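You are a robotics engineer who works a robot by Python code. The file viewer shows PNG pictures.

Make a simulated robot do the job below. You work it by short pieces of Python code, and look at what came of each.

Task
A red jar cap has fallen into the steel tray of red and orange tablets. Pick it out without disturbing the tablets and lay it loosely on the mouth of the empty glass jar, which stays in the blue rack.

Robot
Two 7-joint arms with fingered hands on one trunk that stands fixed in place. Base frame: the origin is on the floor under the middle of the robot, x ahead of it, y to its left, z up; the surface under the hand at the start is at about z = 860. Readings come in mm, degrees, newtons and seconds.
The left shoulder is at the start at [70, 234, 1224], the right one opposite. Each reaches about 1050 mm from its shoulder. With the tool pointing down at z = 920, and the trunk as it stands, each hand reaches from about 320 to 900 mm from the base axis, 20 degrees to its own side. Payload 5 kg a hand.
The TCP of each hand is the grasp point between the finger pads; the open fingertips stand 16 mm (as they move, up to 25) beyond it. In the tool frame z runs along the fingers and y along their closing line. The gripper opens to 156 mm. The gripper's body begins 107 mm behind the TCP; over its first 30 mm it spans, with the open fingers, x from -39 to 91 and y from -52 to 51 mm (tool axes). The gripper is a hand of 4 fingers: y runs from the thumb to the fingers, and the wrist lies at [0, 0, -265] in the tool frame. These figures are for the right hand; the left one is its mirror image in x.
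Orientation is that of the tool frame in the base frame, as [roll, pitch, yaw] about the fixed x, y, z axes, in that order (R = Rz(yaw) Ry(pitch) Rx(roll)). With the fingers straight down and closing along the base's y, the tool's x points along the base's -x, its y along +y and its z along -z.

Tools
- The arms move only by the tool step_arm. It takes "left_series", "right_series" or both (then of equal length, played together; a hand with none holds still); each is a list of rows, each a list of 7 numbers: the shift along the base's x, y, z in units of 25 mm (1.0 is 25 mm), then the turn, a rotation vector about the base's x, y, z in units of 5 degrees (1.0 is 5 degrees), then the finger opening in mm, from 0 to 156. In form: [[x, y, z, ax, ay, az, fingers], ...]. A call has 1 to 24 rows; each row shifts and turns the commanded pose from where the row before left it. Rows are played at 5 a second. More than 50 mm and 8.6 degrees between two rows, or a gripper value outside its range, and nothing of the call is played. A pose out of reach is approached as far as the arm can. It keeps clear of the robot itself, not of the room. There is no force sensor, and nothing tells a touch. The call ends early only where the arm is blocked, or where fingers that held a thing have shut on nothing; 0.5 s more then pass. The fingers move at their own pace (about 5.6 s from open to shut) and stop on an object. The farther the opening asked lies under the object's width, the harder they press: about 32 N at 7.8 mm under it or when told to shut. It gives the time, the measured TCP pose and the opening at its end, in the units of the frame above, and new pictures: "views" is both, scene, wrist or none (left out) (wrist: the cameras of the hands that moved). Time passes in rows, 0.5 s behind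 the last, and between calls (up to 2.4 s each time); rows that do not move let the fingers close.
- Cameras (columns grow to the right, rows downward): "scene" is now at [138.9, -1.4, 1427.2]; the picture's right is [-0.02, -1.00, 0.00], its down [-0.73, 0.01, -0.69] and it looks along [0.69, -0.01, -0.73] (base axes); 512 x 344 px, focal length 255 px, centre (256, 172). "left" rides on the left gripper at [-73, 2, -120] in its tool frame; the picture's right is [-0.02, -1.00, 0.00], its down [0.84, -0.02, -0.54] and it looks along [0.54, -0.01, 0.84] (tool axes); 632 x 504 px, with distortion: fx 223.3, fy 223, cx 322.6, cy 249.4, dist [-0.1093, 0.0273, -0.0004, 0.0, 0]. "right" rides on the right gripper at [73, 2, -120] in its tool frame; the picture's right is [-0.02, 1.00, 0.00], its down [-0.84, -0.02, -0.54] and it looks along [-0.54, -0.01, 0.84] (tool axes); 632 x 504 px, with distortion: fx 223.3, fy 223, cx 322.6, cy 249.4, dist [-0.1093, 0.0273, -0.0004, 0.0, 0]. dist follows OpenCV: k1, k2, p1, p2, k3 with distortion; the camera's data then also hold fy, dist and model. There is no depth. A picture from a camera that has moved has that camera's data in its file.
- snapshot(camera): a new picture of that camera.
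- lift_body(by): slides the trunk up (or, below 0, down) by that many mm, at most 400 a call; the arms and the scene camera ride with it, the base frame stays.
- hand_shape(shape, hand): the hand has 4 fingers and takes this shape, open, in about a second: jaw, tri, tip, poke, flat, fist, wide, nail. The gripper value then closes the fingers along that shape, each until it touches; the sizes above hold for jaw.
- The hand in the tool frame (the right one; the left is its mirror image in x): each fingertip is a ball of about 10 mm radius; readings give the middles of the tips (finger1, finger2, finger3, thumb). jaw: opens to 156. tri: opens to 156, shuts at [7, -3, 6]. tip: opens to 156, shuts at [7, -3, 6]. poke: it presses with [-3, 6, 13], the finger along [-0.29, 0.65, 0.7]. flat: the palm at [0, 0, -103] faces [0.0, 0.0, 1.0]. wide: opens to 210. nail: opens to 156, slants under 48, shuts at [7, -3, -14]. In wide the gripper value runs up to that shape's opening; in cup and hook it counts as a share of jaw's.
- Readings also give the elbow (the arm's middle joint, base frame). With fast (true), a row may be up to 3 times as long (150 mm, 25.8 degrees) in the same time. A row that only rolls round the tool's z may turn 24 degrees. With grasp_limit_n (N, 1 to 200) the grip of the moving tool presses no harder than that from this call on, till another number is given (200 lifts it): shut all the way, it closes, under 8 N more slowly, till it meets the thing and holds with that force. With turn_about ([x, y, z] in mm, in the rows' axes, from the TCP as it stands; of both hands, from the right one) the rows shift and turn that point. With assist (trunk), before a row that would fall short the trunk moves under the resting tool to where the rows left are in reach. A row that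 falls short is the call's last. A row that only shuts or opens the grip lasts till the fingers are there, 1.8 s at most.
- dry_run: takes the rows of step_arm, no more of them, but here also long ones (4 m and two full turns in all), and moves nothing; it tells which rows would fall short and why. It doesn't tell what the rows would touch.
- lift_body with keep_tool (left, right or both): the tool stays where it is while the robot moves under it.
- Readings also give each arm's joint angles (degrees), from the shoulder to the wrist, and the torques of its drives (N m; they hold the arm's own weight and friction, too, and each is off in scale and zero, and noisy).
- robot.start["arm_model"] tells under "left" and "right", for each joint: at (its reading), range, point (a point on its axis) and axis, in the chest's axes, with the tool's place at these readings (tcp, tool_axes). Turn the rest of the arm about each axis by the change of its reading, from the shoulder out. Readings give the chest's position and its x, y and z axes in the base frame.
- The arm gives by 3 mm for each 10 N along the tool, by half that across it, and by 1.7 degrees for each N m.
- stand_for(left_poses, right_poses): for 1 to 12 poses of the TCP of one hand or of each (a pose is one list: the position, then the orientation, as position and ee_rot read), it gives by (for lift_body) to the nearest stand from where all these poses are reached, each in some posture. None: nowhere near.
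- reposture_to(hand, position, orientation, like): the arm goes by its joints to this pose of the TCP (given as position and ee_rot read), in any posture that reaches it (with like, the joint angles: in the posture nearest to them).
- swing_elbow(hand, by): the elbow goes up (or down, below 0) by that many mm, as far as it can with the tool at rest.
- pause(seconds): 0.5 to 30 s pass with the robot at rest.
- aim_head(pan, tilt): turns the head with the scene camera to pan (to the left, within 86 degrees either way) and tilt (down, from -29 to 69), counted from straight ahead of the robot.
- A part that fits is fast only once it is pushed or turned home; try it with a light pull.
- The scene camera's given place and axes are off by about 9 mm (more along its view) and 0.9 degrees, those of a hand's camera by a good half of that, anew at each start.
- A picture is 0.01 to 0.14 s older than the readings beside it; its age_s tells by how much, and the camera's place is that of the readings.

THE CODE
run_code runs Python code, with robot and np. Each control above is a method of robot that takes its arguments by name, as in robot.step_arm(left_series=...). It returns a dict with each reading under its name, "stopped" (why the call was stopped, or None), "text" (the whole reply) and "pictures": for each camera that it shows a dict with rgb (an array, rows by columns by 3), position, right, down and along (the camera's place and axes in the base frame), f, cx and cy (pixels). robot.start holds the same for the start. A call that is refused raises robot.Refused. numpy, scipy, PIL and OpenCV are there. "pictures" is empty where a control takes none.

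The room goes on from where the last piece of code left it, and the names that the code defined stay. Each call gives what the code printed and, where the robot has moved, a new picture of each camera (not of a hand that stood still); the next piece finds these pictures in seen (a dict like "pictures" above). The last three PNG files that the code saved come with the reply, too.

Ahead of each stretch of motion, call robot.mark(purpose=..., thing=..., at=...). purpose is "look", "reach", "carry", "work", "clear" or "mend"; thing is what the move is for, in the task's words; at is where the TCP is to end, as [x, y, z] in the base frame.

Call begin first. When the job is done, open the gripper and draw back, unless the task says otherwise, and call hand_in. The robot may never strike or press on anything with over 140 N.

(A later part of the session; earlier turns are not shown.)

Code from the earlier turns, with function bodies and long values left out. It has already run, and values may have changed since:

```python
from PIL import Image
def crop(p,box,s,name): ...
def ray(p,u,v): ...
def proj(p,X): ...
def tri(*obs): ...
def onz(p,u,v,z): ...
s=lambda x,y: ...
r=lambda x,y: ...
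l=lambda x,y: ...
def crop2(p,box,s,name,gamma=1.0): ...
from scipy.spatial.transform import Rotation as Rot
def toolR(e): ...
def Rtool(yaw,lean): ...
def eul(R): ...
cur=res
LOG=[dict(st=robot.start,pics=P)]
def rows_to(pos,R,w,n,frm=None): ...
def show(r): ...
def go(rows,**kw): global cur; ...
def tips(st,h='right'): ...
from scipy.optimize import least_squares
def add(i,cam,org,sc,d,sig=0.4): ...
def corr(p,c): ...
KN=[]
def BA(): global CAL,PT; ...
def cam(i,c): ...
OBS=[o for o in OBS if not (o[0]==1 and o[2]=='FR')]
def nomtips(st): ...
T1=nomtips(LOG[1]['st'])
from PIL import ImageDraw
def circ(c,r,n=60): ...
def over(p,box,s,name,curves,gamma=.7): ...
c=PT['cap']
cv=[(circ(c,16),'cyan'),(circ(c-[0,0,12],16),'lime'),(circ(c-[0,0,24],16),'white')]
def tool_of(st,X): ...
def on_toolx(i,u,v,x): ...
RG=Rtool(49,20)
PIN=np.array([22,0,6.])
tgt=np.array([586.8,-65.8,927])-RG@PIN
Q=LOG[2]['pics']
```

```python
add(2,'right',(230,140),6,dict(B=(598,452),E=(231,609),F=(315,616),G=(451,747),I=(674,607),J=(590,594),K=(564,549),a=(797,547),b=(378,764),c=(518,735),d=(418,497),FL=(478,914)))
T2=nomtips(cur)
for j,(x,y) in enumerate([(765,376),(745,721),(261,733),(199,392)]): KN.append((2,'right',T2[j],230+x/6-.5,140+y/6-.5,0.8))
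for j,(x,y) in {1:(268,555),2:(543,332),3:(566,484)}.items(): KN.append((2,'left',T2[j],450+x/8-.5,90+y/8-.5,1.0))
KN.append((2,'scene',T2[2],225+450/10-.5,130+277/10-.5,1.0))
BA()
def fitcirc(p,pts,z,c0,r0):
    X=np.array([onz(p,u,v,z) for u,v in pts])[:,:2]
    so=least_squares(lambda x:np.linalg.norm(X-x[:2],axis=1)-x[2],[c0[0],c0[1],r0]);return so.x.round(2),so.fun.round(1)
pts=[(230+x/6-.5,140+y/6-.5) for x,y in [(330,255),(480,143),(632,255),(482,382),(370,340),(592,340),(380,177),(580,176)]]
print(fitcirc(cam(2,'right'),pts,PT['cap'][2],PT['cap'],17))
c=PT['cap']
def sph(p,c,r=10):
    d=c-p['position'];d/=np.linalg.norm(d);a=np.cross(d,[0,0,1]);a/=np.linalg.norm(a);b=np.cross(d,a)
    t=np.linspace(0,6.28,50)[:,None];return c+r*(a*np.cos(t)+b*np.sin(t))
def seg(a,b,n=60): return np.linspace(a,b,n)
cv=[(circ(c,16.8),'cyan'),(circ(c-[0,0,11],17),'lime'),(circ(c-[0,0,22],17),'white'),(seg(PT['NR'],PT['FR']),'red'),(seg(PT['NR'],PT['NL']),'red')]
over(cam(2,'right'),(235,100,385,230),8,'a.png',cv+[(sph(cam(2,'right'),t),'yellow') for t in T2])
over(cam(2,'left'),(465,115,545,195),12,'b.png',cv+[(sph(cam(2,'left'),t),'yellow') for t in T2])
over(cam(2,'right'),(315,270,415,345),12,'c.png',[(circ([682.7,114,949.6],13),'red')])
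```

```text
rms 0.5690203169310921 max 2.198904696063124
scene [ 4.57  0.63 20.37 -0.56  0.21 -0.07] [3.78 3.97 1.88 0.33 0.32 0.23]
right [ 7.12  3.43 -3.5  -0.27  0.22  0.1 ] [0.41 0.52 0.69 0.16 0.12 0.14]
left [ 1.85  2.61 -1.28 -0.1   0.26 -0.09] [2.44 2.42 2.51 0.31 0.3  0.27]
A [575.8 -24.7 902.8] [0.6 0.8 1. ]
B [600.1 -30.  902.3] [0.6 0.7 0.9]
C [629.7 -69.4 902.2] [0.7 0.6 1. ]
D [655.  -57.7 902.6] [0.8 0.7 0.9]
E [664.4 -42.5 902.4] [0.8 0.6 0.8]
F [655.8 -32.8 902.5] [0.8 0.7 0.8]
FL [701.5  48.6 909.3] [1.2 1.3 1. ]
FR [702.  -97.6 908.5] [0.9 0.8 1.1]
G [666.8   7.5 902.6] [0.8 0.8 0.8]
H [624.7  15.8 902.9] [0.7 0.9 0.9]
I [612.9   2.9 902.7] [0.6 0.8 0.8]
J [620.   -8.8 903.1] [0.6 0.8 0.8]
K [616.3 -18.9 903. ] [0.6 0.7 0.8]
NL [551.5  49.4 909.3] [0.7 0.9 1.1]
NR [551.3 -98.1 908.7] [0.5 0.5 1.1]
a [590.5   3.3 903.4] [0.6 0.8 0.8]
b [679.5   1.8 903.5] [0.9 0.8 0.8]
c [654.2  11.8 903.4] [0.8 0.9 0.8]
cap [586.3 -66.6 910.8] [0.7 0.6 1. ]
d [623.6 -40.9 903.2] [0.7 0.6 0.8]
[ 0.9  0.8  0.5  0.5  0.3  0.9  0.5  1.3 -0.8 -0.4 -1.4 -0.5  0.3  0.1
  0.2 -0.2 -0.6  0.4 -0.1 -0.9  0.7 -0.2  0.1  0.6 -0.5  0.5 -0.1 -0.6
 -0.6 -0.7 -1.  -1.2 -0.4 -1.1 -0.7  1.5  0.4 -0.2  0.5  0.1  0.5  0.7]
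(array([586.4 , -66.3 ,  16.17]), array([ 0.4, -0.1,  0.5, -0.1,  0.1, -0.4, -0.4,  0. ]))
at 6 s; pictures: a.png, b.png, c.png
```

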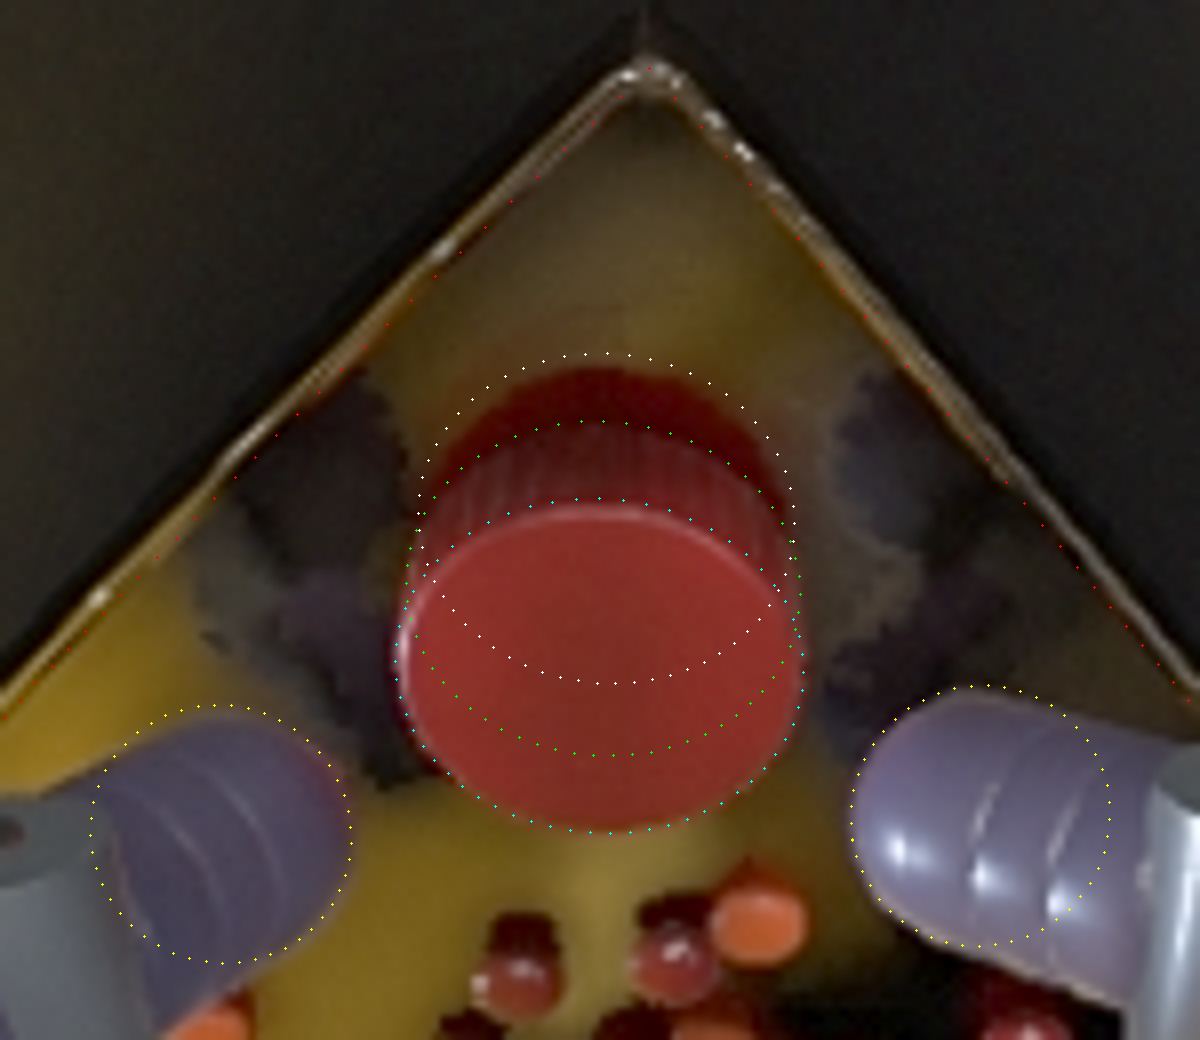

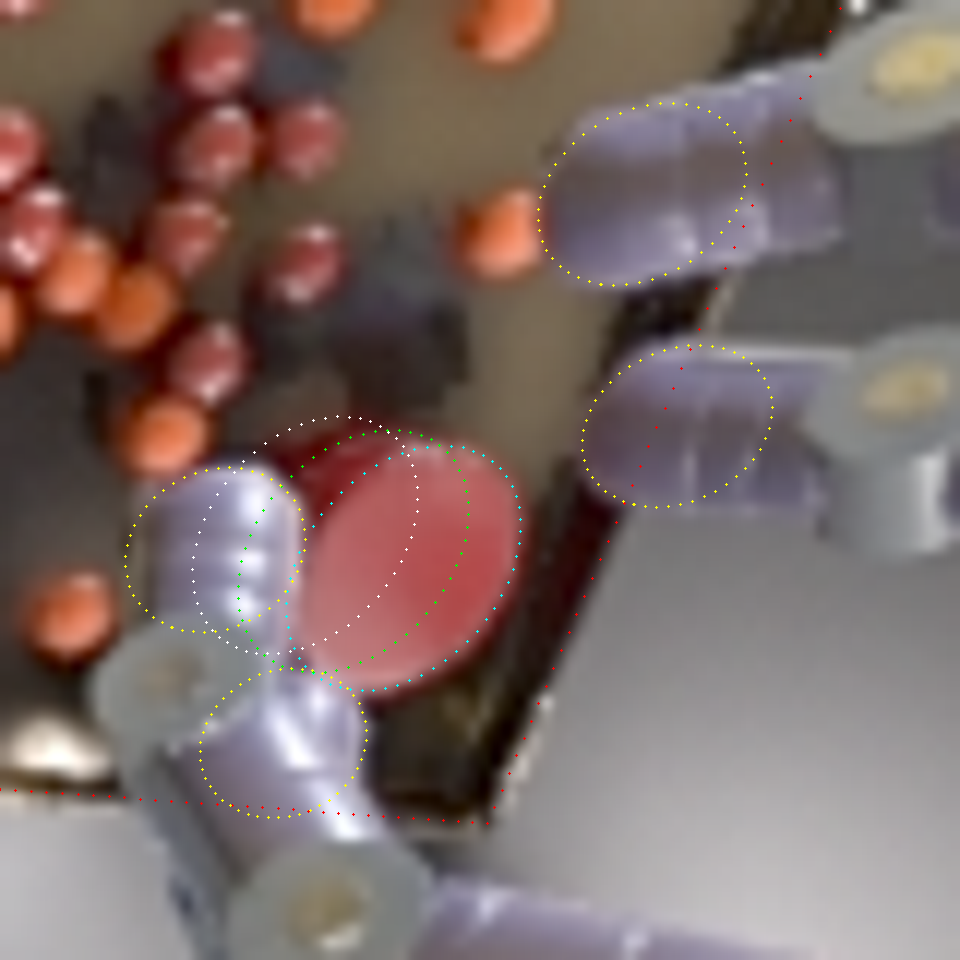

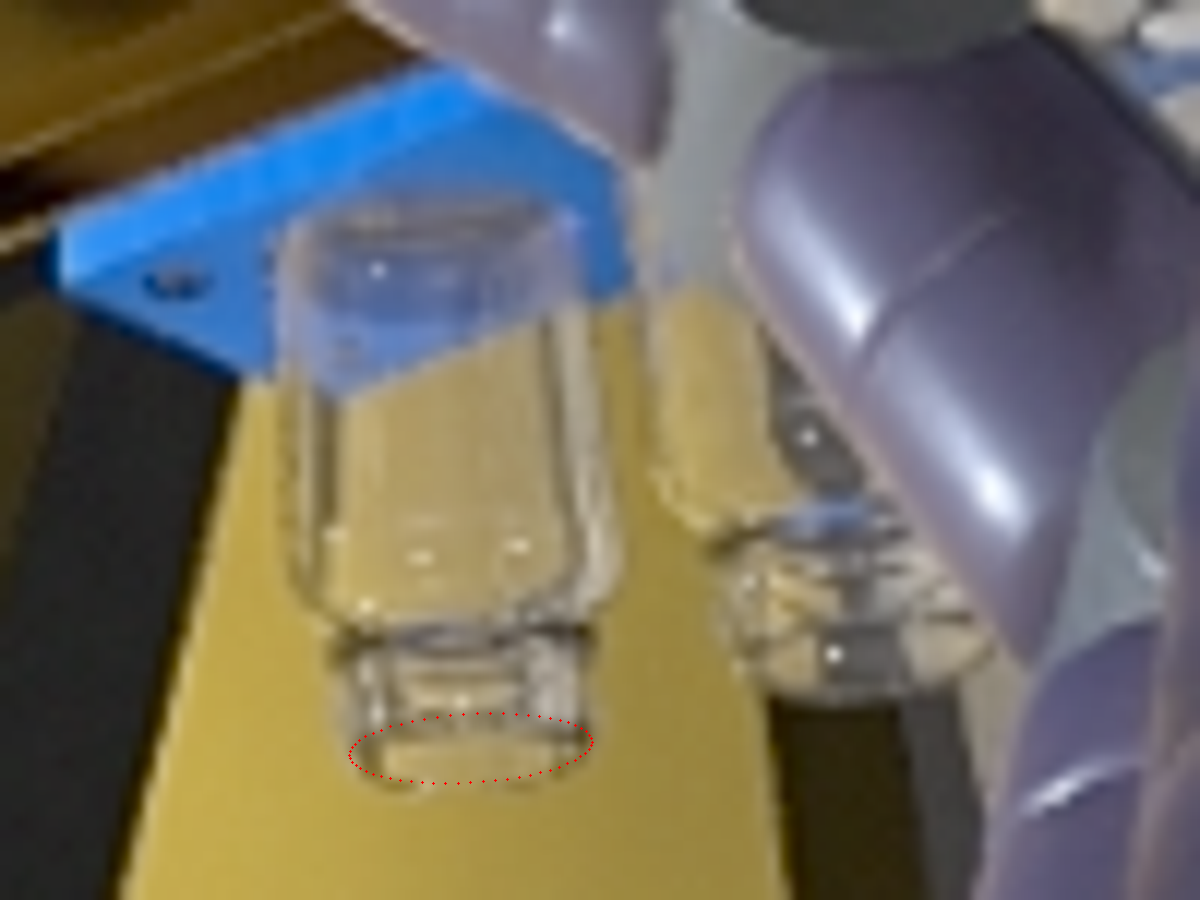

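```python
def rel(d,w,n):
    t=np.linspace(0,1,n+1); k=np.diff(3*t**2-2*t**3)
    return [[*(np.array(d,float)*x/25).tolist(),0,0,0,float(w)] for x in k]
d=np.array([-0.8,-1.1,-16.0])
robot.mark(purpose='reach',thing='red jar cap',at=(np.array(cur['right_position'])+d).round(1).tolist())
go(rel(d,39,5))
print(nomtips(cur).round(1))
i=len(LOG)-1;T=nomtips(cur)
over(cam(i,'right'),(235,120,385,250),8,'a.png',cv+[(sph(cam(i,'right'),t),'yellow') for t in T])
over(cam(i,'left'),(465,115,545,195),12,'b.png',cv+[(sph(cam(i,'left'),t),'yellow') for t in T])
```

```text
stopped None
clock 7.2
right_position [598.0, -52.6, 924.8]
right_ee_rot [-179.9, 20.1, -130.7]
right_gripper_width 39.3
right_fingertips [[21.9, 29.6, 6.5], [-22.4, 29.8, 6.0], [-21.8, -28.3, 5.4], [22.1, -29.2, 6.2]]
right_joint angles [68.1, 48.8, -70.5, 104.4, -104.4, 75.9, 93.2]
right_joint torques [33.77, 0.77, 9.74, 3.23, 0.58, 0.05, 0.06]
right_elbow [309.8, -479.1, 1137.1]
left_position [570.7, 232.3, 1158.7]
chest position [0.9, -0.5, 1223.1]
[[563.4 -47.4 911.6]
 [590.4 -16.  926.7]
 [635.3 -54.7 926.8]
 [608.3 -86.1 911.7]]
at 7 s; pictures: scene, right, a.png, b.png
```

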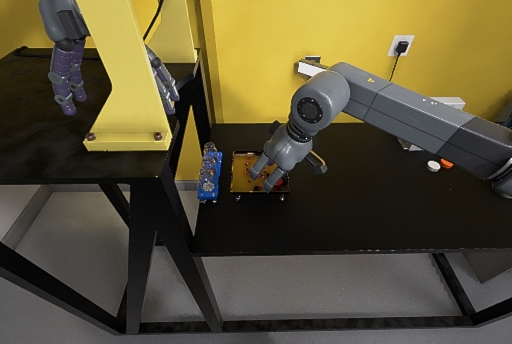

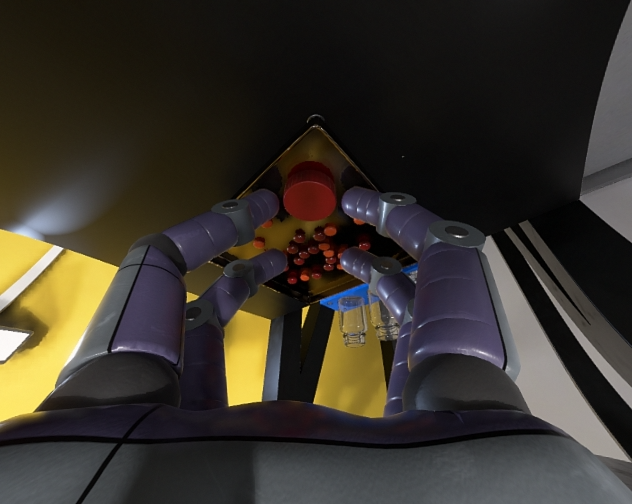

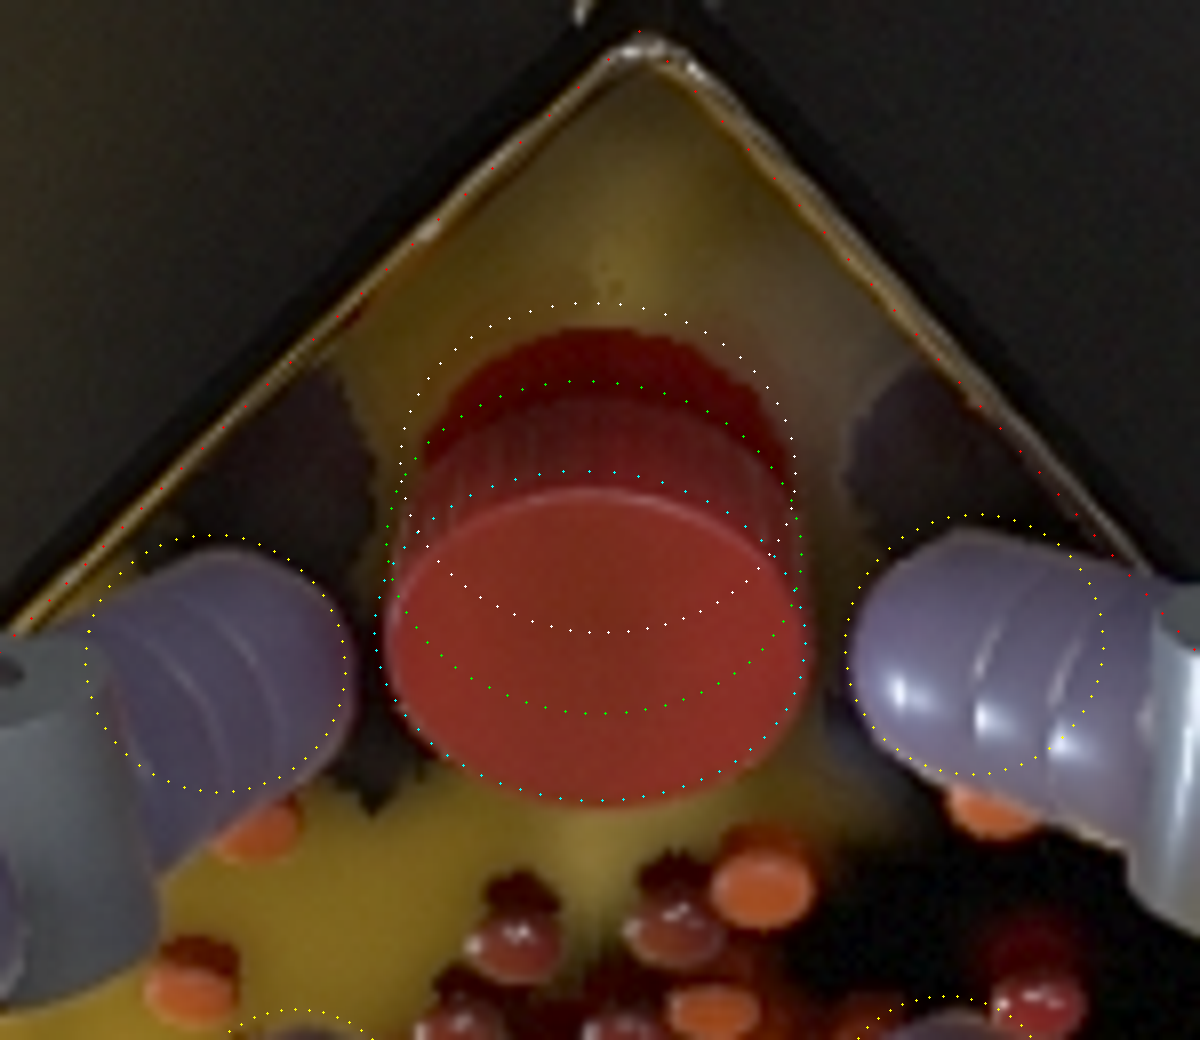

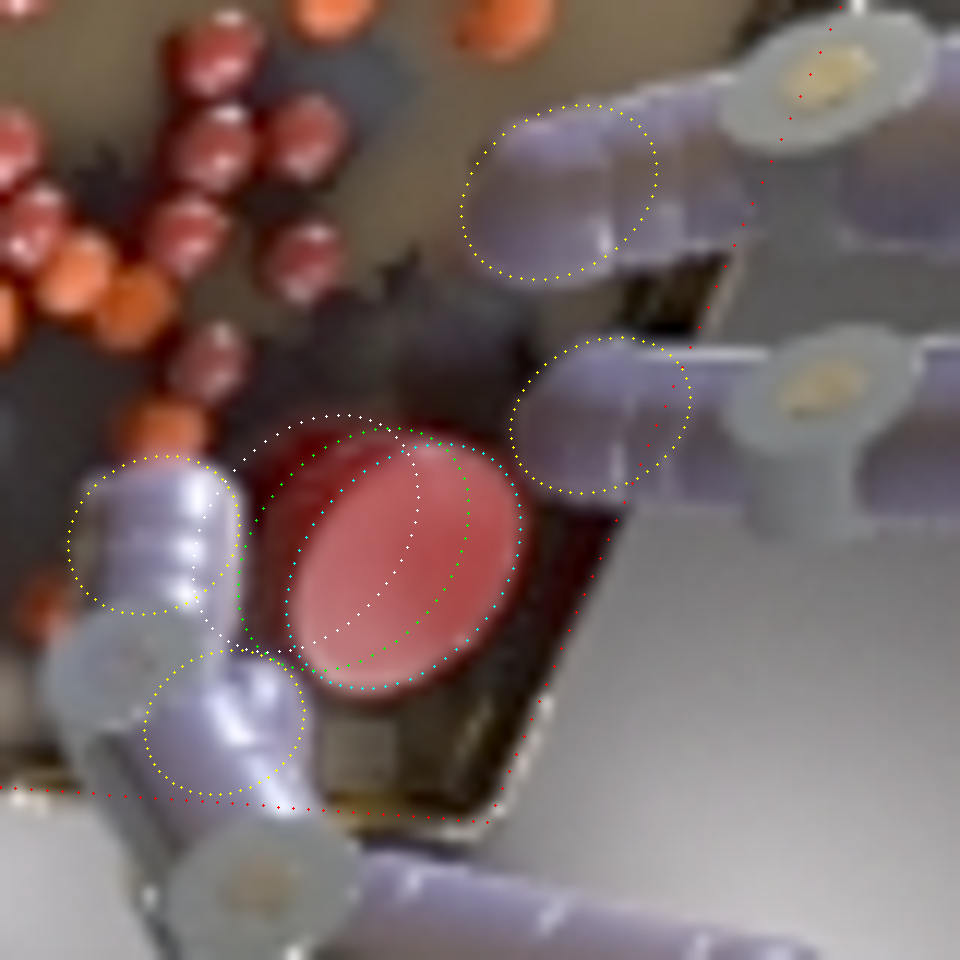

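```python
robot.mark(purpose='reach',thing='red jar cap',at=[598.2,-52.4,923.9])
go([[0.2/25,0.2/25,-0.9/25,0,0,0,0]]+[[0,0,0,0,0,0,0]]*4,grasp_limit_n=5)
print(tips(cur).round(1))
i=len(LOG)-1;T=tips(cur)
over(cam(i,'right'),(235,140,385,290),7,'a.png',cv+[(sph(cam(i,'right'),t),'yellow') for t in T])
over(cam(i,'left'),(465,115,545,195),12,'b.png',cv+[(sph(cam(i,'left'),t),'yellow') for t in T])
```

```text
stopped None
clock 10.4
right_position [598.0, -52.8, 924.8]
right_ee_rot [-179.8, 19.9, -130.7]
right_gripper_width 18.1
right_fingertips [[22.0, 25.1, 5.5], [-22.8, 8.8, 6.5], [-22.2, -7.3, 6.6], [21.5, -22.7, 5.5]]
right_joint angles [68.1, 48.8, -70.6, 104.4, -104.5, 76.1, 93.2]
right_joint torques [33.26, 0.99, 9.73, 3.56, 0.49, -0.08, 0.2]
right_elbow [312.9, -477.6, 1139.8]
left_position [570.6, 232.3, 1158.7]
chest position [0.9, -0.4, 1223.1]
[[566.7 -50.7 912.1]
 [606.8 -29.1 926.4]
 [618.6 -40.1 926.2]
 [603.2 -81.5 912.4]]
at 10 s; pictures: scene, right, a.png, b.png
```

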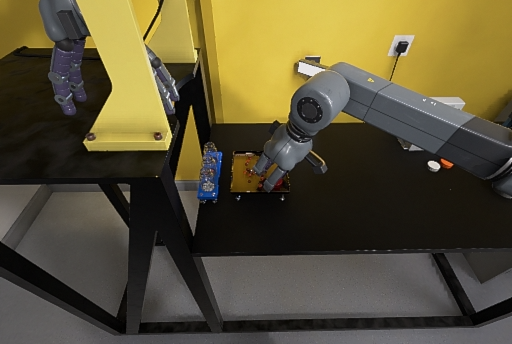

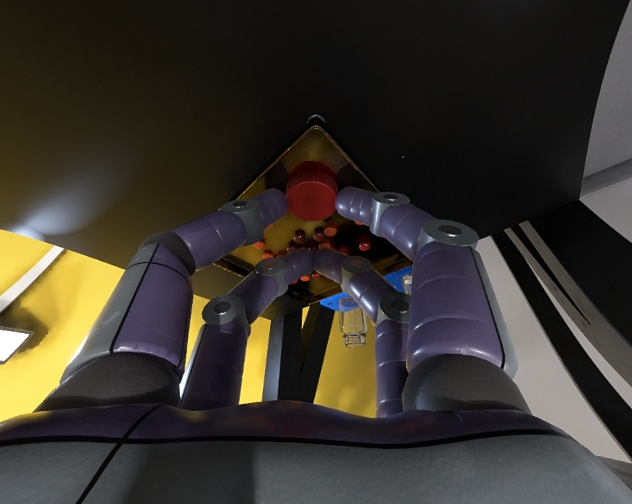

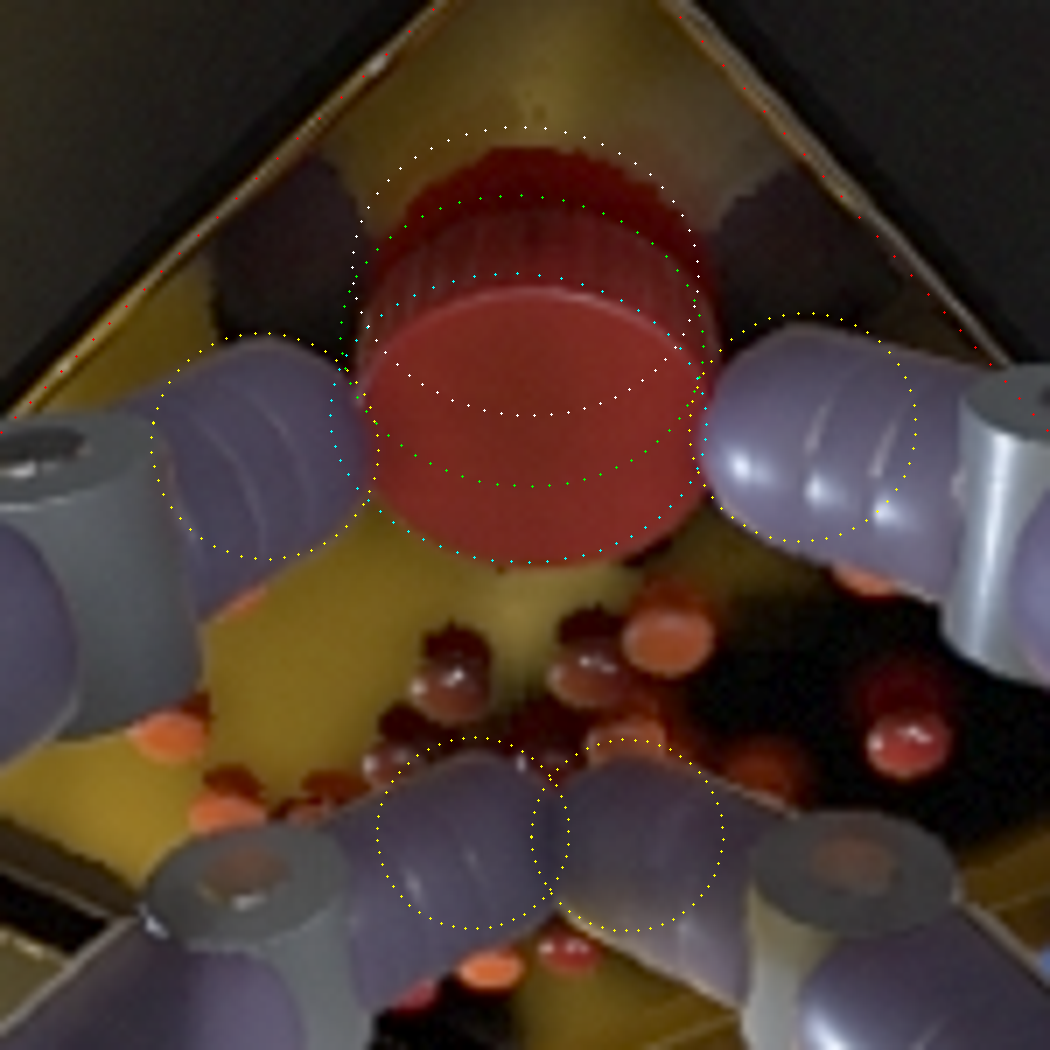

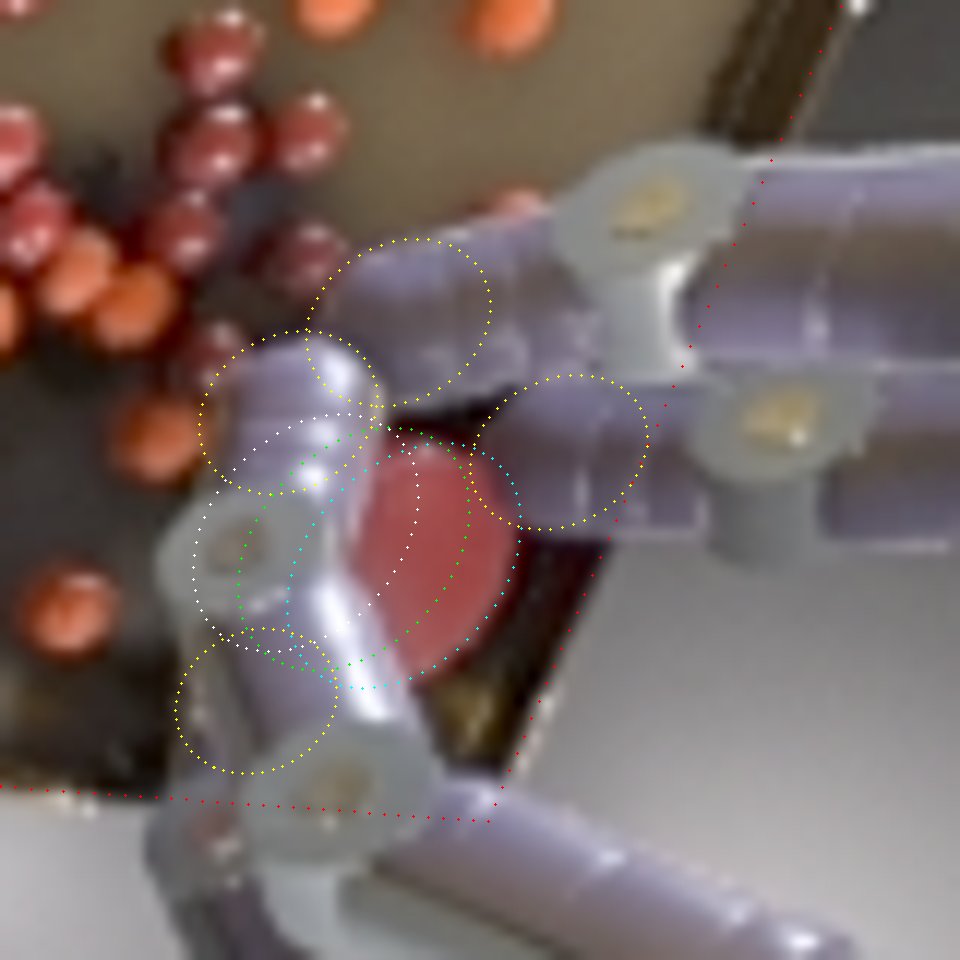

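```python
robot.mark(purpose='carry',thing='red jar cap',at=[598,-52.5,946])
go(rel([0,0,22],0,5))
i=len(LOG)-1;T=tips(cur);print(T.round(1))
c=np.array([585.8,-65.6,910.8])+np.array(cur['right_position'])-LOG[4]['st']['right_position']
cv2_=[(circ(c,16.8),'cyan'),(circ(c-[0,0,11],17),'lime')]
over(cam(i,'right'),(235,140,385,290),7,'a.png',cv2_)
over(cam(i,'left'),(465,115,545,195),12,'b.png',cv2_)
```

```text
stopped None
clock 11.8
right_position [599.4, -55.4, 943.3]
right_ee_rot [-179.8, 19.9, -130.7]
right_gripper_width 18.0
right_fingertips [[22.0, 25.1, 5.5], [-22.8, 8.8, 6.5], [-22.2, -7.3, 6.6], [21.5, -22.7, 5.5]]
right_joint angles [69.3, 48.9, -69.5, 104.8, -103.3, 77.7, 93.4]
right_joint torques [36.3, 1.88, 10.94, 3.93, 0.78, -0.21, 0.19]
right_elbow [312.4, -478.4, 1144.2]
left_position [571.0, 232.3, 1158.5]
chest position [1.3, -0.4, 1223.1]
[[568.1 -53.3 930.6]
 [608.2 -31.7 944.9]
 [620.  -42.7 944.7]
 [604.6 -84.1 930.9]]
at 12 s; pictures: scene, right, a.png, b.png
```

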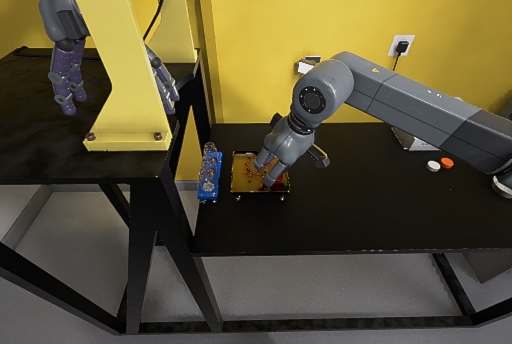

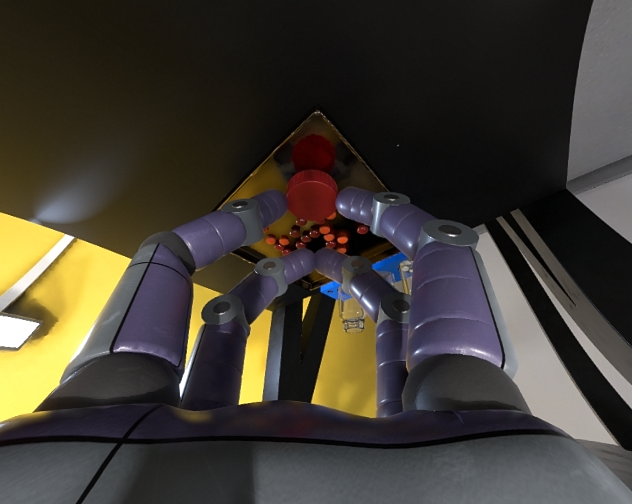

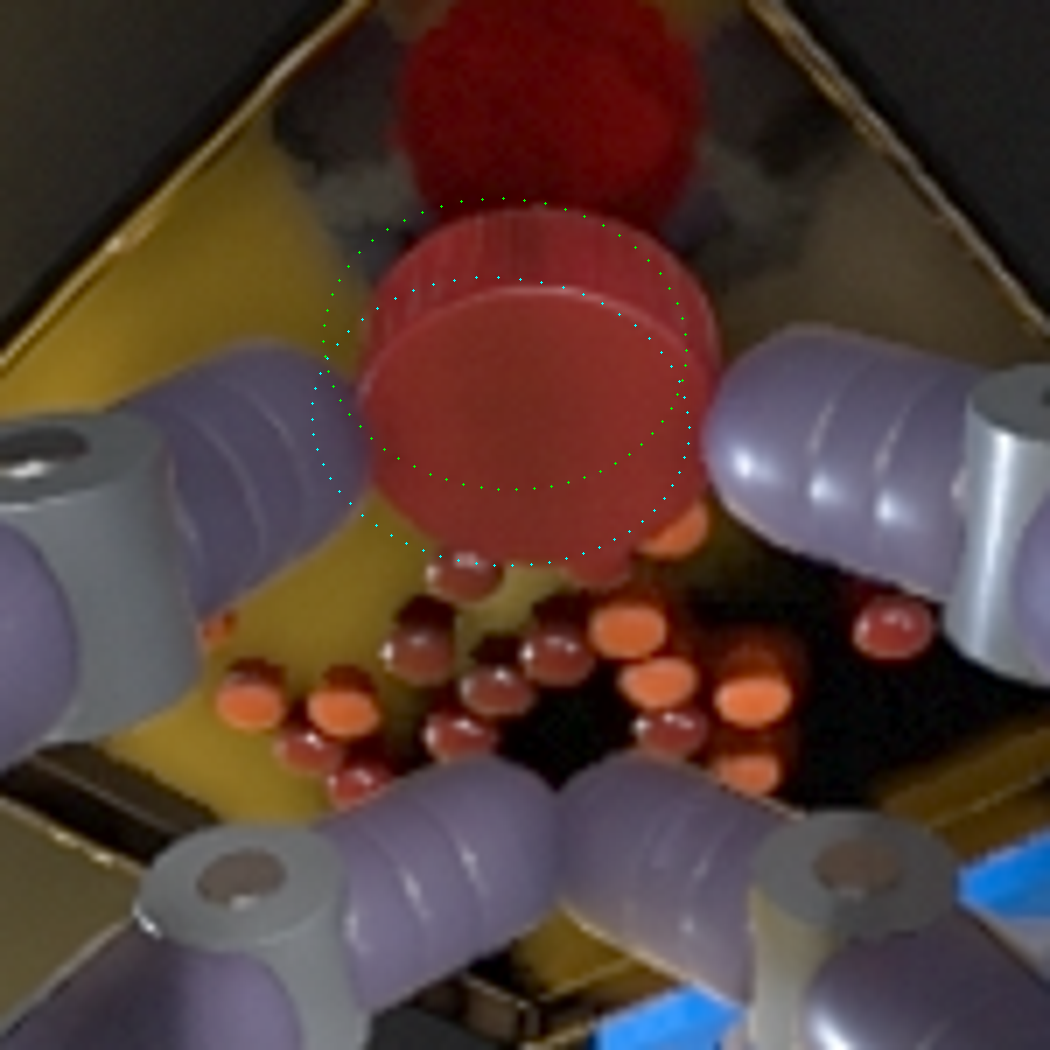

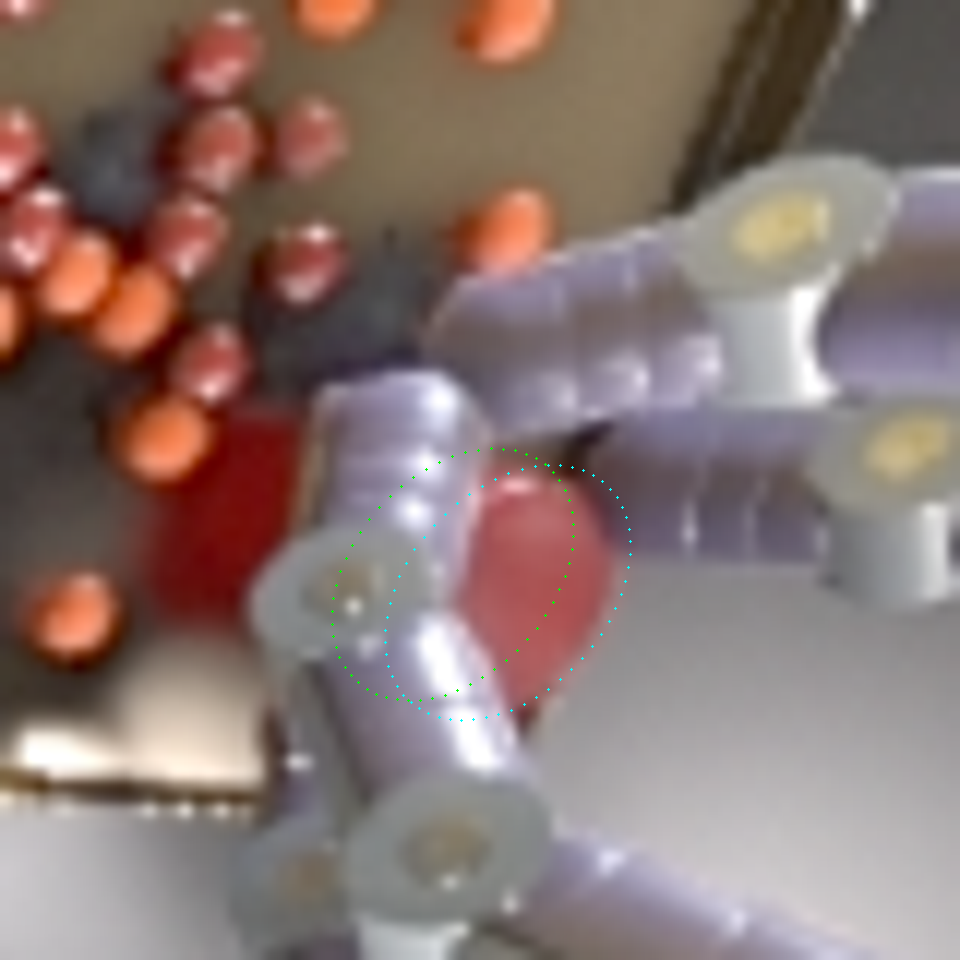

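```python
AM=robot.start['arm_model']['right']
def fk(st):
    q=np.array(st['right_joint angles'])-AM['at'];p=np.array(AM['tcp']);R=np.array(AM['tool_axes']).T
    for j in range(6,-1,-1):
        Rj=Rot.from_rotvec(np.array(AM['axis'][j])*q[j],degrees=True).as_matrix();o=np.array(AM['point'][j])
        p=o+Rj@(p-o);R=Rj@R
    return (p+st['chest position']).round(1),eul(R)
for g in LOG:
    p=g['pics']['right'];st=g['st']
    print(st['right_position'],p['position'],tool_of(st,p['position']).round(2),(p['along']@toolR(st['right_ee_rot'])).round(4),(p['right']@toolR(st['right_ee_rot'])).round(4),fk(st))
print(cur['text'])
names=list('ABCDEFGHIJKabcd')+['NR']
over(cam(5,'right'),(235,100,385,290),6,'a.png',[(circ(PT[n],2,14),'cyan') for n in names])
```

```text
[560.8, -257.8, 1120.8] [ 486.3 -256.3 1242.3] [  74.71    1.5  -121.37] [-0.5454 -0.0127  0.838 ] [-2.310e-02  9.997e-01  2.000e-04] (array([ 561.2, -258.3, 1120.9]), [-179.94, -0.02, 179.99])
[579.7, -85.6, 1000.1] [ 499.9 -163.2 1087.7] [  75.05    1.39 -120.12] [-0.5463 -0.0129  0.8375] [-2.420e-02  9.998e-01 -4.000e-04] (array([580.5, -86.9, 998.8]), [179.84, 19.89, -135.23])
[599.3, -51.0, 940.0] [ 525.4 -134.  1027.7] [  74.21    1.48 -120.55] [-0.5441 -0.0106  0.8389] [-0.0214  0.9998 -0.0012] (array([601.4, -51.2, 940. ]), [-179.8, 20.16, -130.58])
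[598.0, -52.6, 924.8] [ 523.7 -135.3 1013.4] [  73.93    2.19 -121.41] [-0.5457 -0.0123  0.8378] [-2.260e-02  9.998e-01 -1.000e-04] (array([599.2, -53.5, 925.4]), [-179.87, 20.15, -130.63])
[598.0, -52.8, 924.8] [ 523.8 -135.3 1013.5] [  74.12    2.03 -121.17] [-0.547  -0.0117  0.837 ] [-0.0229  0.9997 -0.001 ] (array([598.6, -54.4, 924.1]), [-179.77, 19.86, -130.59])
[599.4, -55.4, 943.3] [ 523.6 -135.9 1031.7] [  73.77    4.55 -120.74] [-0.5462 -0.0109  0.8376] [-0.0219  0.9998 -0.0013] (array([599.2, -54.8, 944.3]), [-179.78, 20.09, -130.64])
clock: 11.8
left_position: [571.0, 232.3, 1158.5]
left_ee_rot: [179.9, -0.1, 180.0]
left_gripper_width: 155.8
left_shape: jaw
left_fingertips: [[-22.2, 87.4, 5.9], [21.8, 88.2, 5.6], [21.8, -88.1, 5.9], [-21.7, -88.3, 5.6]]
left_joint angles: [91.4, 54.5, -66.0, 93.2, -87.6, 115.1, -50.7]
left_joint torques: [23.35, -1.36, 12.23, -1.66, 1.12, 0.04, -0.11]
left_elbow: [296.7, 501.0, 1242.9]
right_position: [599.4, -55.4, 943.3]
right_ee_rot: [-179.8, 19.9, -130.7]
right_gripper_width: 18.0
right_shape: tip
right_fingertips: [[22.0, 25.1, 5.5], [-22.8, 8.8, 6.5], [-22.2, -7.3, 6.6], [21.5, -22.7, 5.5]]
right_joint angles: [69.3, 48.9, -69.5, 104.8, -103.3, 77.7, 93.4]
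right_joint torques: [36.3, 1.88, 10.94, 3.93, 0.78, -0.21, 0.19]
right_elbow: [312.4, -478.4, 1144.2]
right joints allow a turn about the tool's z of: [80.0, -260.0]
trunk travel left (down, up): [-610.0, 330.0]
chest position: [1.3, -0.4, 1223.1]
chest axes: [[1.0, 0.0, -0.0003], [0.0, 1.0, -0.0001], [0.0003, 0.0001, 1.0]]
head pan, tilt: [-0.9, 46.7]
at 12 s; pictures: a.png
```

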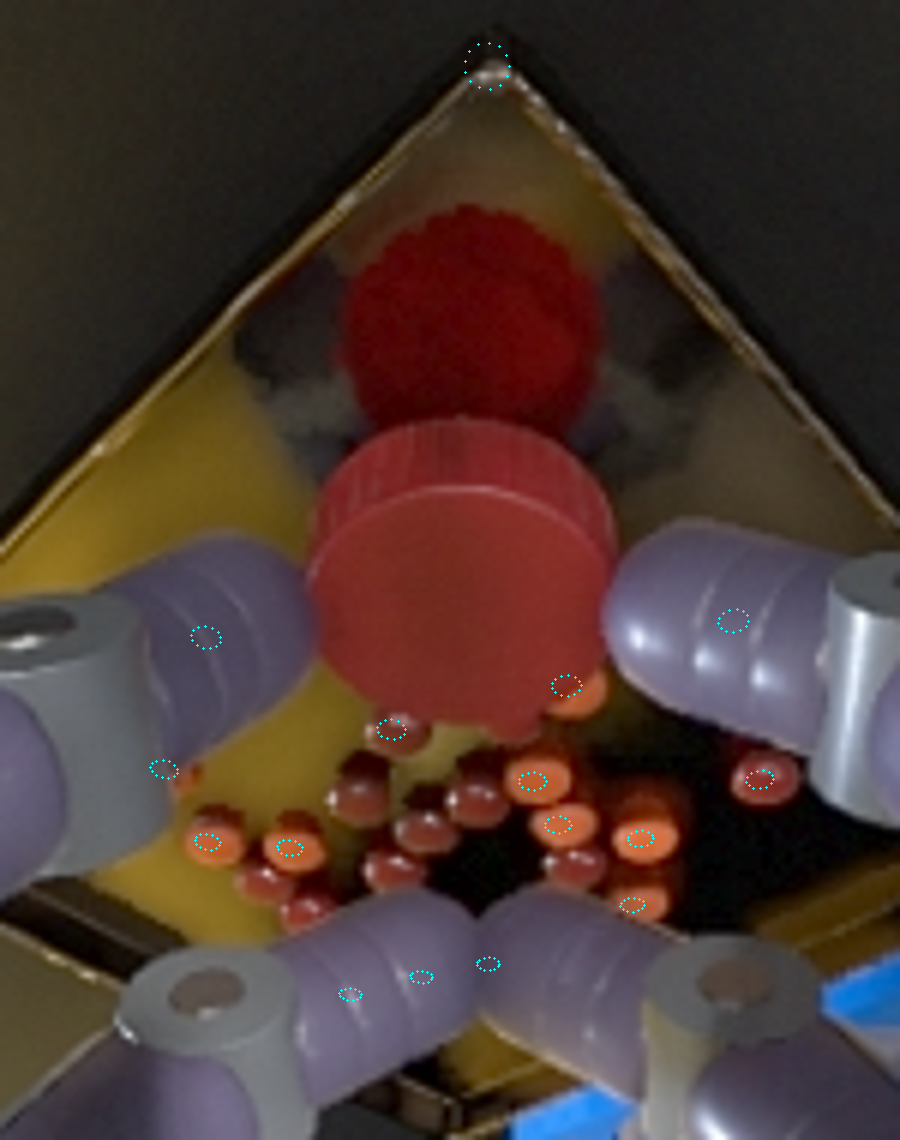

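```python
top=onz(cam(0,'right'),400+490/3-.5,20+1182/3-.5,1121);print('far corner top',top)
o,d=ray(cam(0,'right'),400+512/3-.5,20+1115/3-.5);print('bottom',o+d*(top[1]-o[1])/d[1])
# cap top in the camera frame
pts=[(235+x/7-.5,140+y/7-.5) for x,y in [(360,395),(420,315),(537,286),(650,310),(712,372),(380,495),(440,548),(535,568),(640,542),(700,488)]]
f,e=fitcirc(cam(4,'right'),pts,910.8,PT['cap'],17);print(f,e)
def B(p): return np.stack([p['right'],p['down'],p['along']],1)
p=cam(4,'right');CAPC=(np.array([f[0],f[1],910.8])-p['position'])@B(p);CAPN=np.array([0,0,1.])@B(p)
def capnow(i):
    p=cam(i,'right');return p['position']+B(p)@CAPC,B(p)@CAPN
print(capnow(5))
J=np.array([682.7,114,950.5])
jc=lambda J:[(circ(J,13.5,40),'red'),(circ(J-[0,0,12],13.5,40),'cyan')]
over(cam(3,'right'),(325,300,385,360),15,'a.png',jc(J))
over(cam(1,'right'),(335,260,395,320),15,'b.png',jc(J))
over(cam(0,'right'),(505,215,565,275),15,'c.png',jc(J))
```

```text
far corner top [ 909.7  144.6 1121. ]
bottom [ 866.00361783  144.6        1105.30929665]
[585.63 -64.83  16.61] [-0.3 -0.1 -0.2  0.4  0.4 -0.1  0.5  0.2 -0.4 -0.5]
(array([585.29296384, -65.44340199, 928.90843513]), array([5.55058478e-04, 8.12867450e-04, 9.99999516e-01]))
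at 12 s; pictures: a.png, b.png, c.png
```

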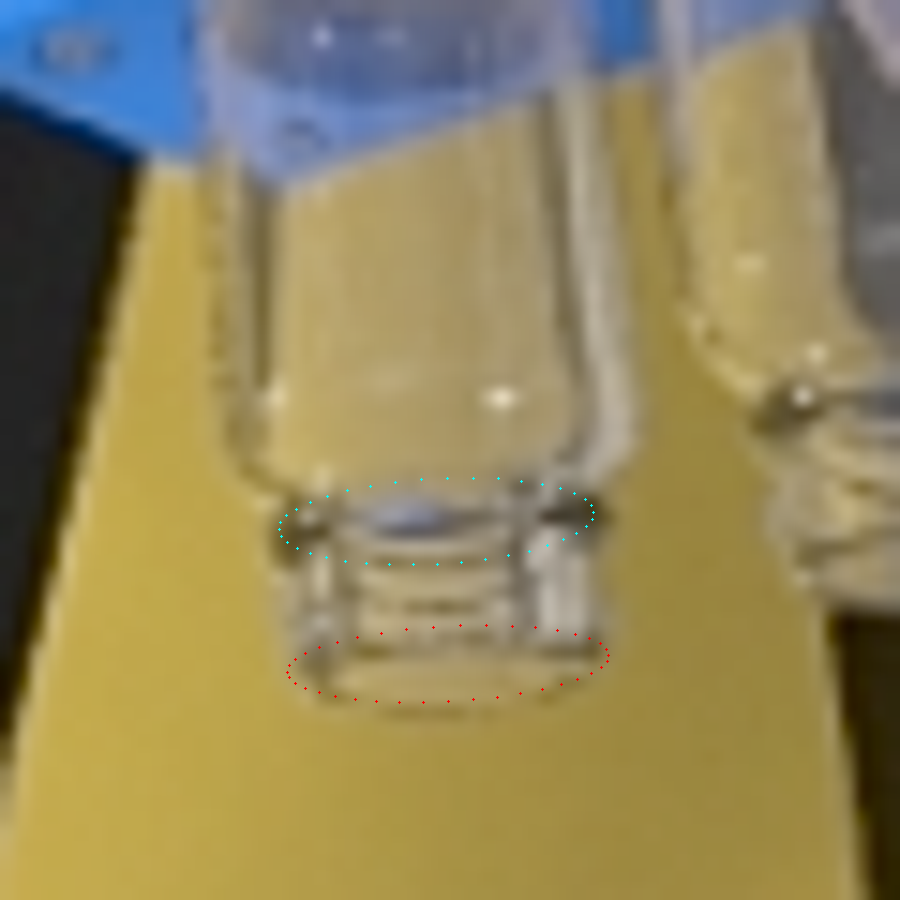

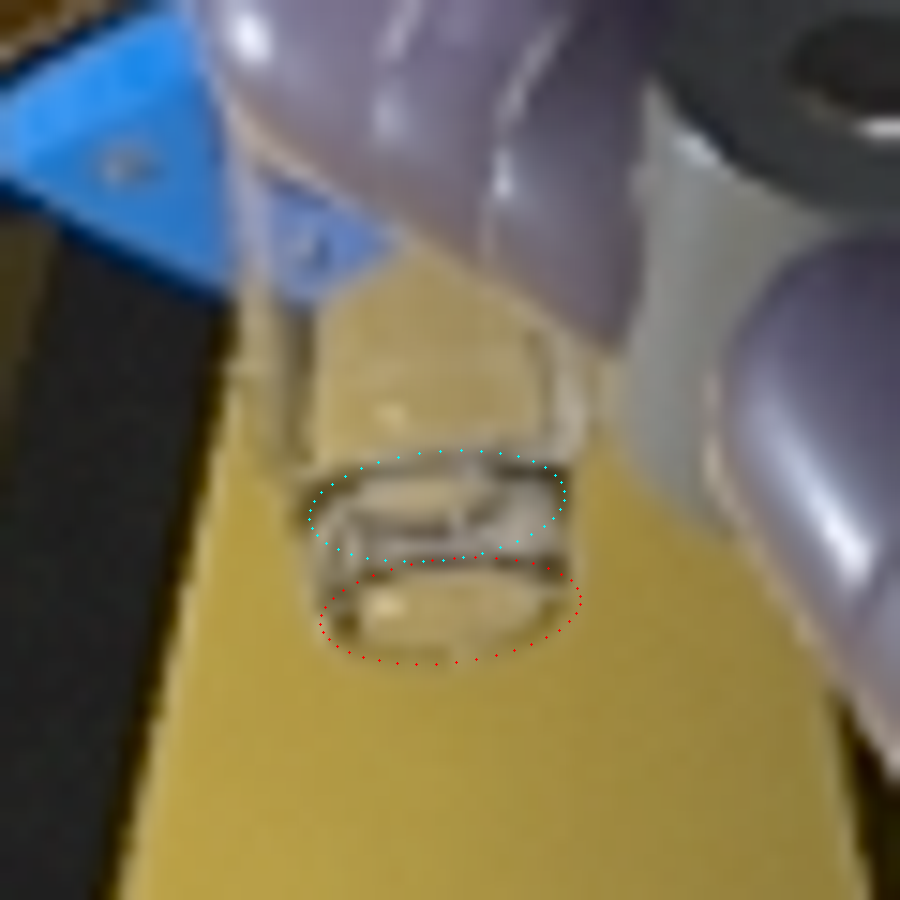

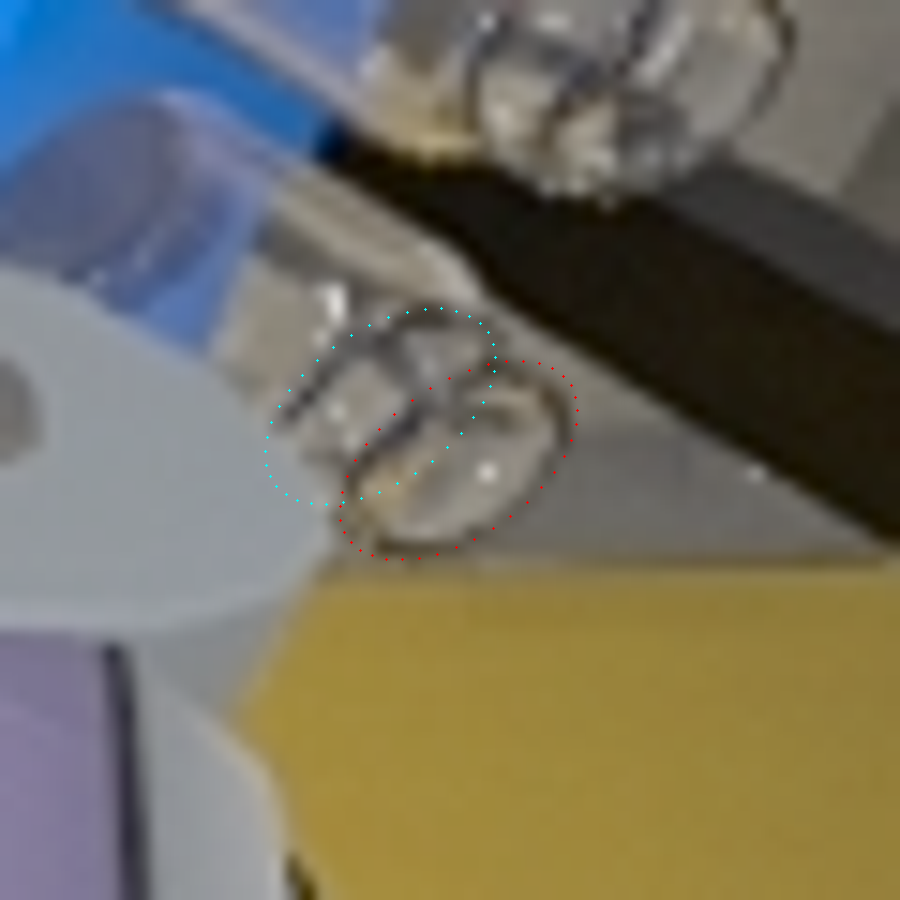

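```python
c0,_=capnow(5)
tcp0=np.array([598.0,-53.2,943.2])
Rz=Rot.from_euler('z',8,degrees=True).as_matrix()
tcp1=np.array([682.7,113.5,977.5])+Rz@(tcp0-c0)
n=16;t=np.linspace(0,1,n+1);sm=lambda t:3*t**2-2*t**3
u=sm(t)[:,None]
P1=tcp0+[5,10,55];P2=tcp1+[-25,-50,12]
path=(1-u)**3*tcp0+3*(1-u)**2*u*P1+3*(1-u)*u**2*P2+u**3*tcp1
rows=[[*(d/25).tolist(),0,0,float(8*k/5),0.] for d,k in zip(np.diff(path,axis=0),np.diff(u[:,0]))]
dr=robot.dry_run(right_series=rows+[[0,0,-1,0,0,0,0]])['text'];print(dr,path.round())
if dr.startswith('every row is in reach'):
    robot.mark(purpose='carry',thing='red jar cap',at=tcp1.round(1).tolist())
    go(rows)
    i=len(LOG)-1;c,nn=capnow(i);print(c,nn)
    J=np.array([682.7,114,951])
    cvs=[(circ(c,16.7),'yellow'),(circ(c-[0,0,11],16.7),'lime')]+jc(J)
    over(cam(i,'right'),(255,110,375,240),9,'a.png',cvs)
    over(cam(i,'scene'),(170,100,260,190),11,'b.png',cvs)
    Image.fromarray(LOG[-1]['pics']['left']['rgb']).save('c.png')
```

```text
every row is in reach
right fingertips at the last pose, as now bent (base frame): [[663.0, 126.0, 956.0], [698.0, 152.0, 972.0], [712.0, 143.0, 972.0], [703.0, 100.0, 957.0]] [[598. -53. 943.]
 [598. -53. 945.]
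 [599. -51. 950.]
 [601. -48. 957.]
 [604. -41. 965.]
 [610. -31. 974.]
 [618. -16. 982.]
 [627.   2. 988.]
 [638.  22. 993.]
 [650.  44. 996.]
 [661.  64. 997.]
 [671.  83. 997.]
 [679.  99. 996.]
 [686. 112. 995.]
 [690. 121. 993.]
 [693. 126. 992.]
 [694. 127. 992.]]
stopped None
clock 15.4
right_position [695.9, 128.0, 993.7]
right_ee_rot [-179.4, 20.4, -122.7]
right_gripper_width 18.0
right_fingertips [[22.0, 25.1, 5.5], [-22.8, 8.8, 6.5], [-22.2, -7.3, 6.6], [21.5, -22.7, 5.5]]
right_joint angles [79.0, 15.2, -70.9, 70.1, -104.3, 80.9, 84.3]
right_joint torques [44.61, -1.16, 9.93, 4.15, 0.84, -0.28, 0.21]
right_elbow [413.8, -295.4, 1167.9]
left_position [570.9, 232.4, 1158.5]
chest position [1.3, -0.3, 1223.1]
[683.84927199 115.59667916 978.5481392 ] [-6.00854428e-03 -4.60499644e-04  9.99981843e-01]
at 15 s; pictures: scene, right, a.png, b.png, c.png
```

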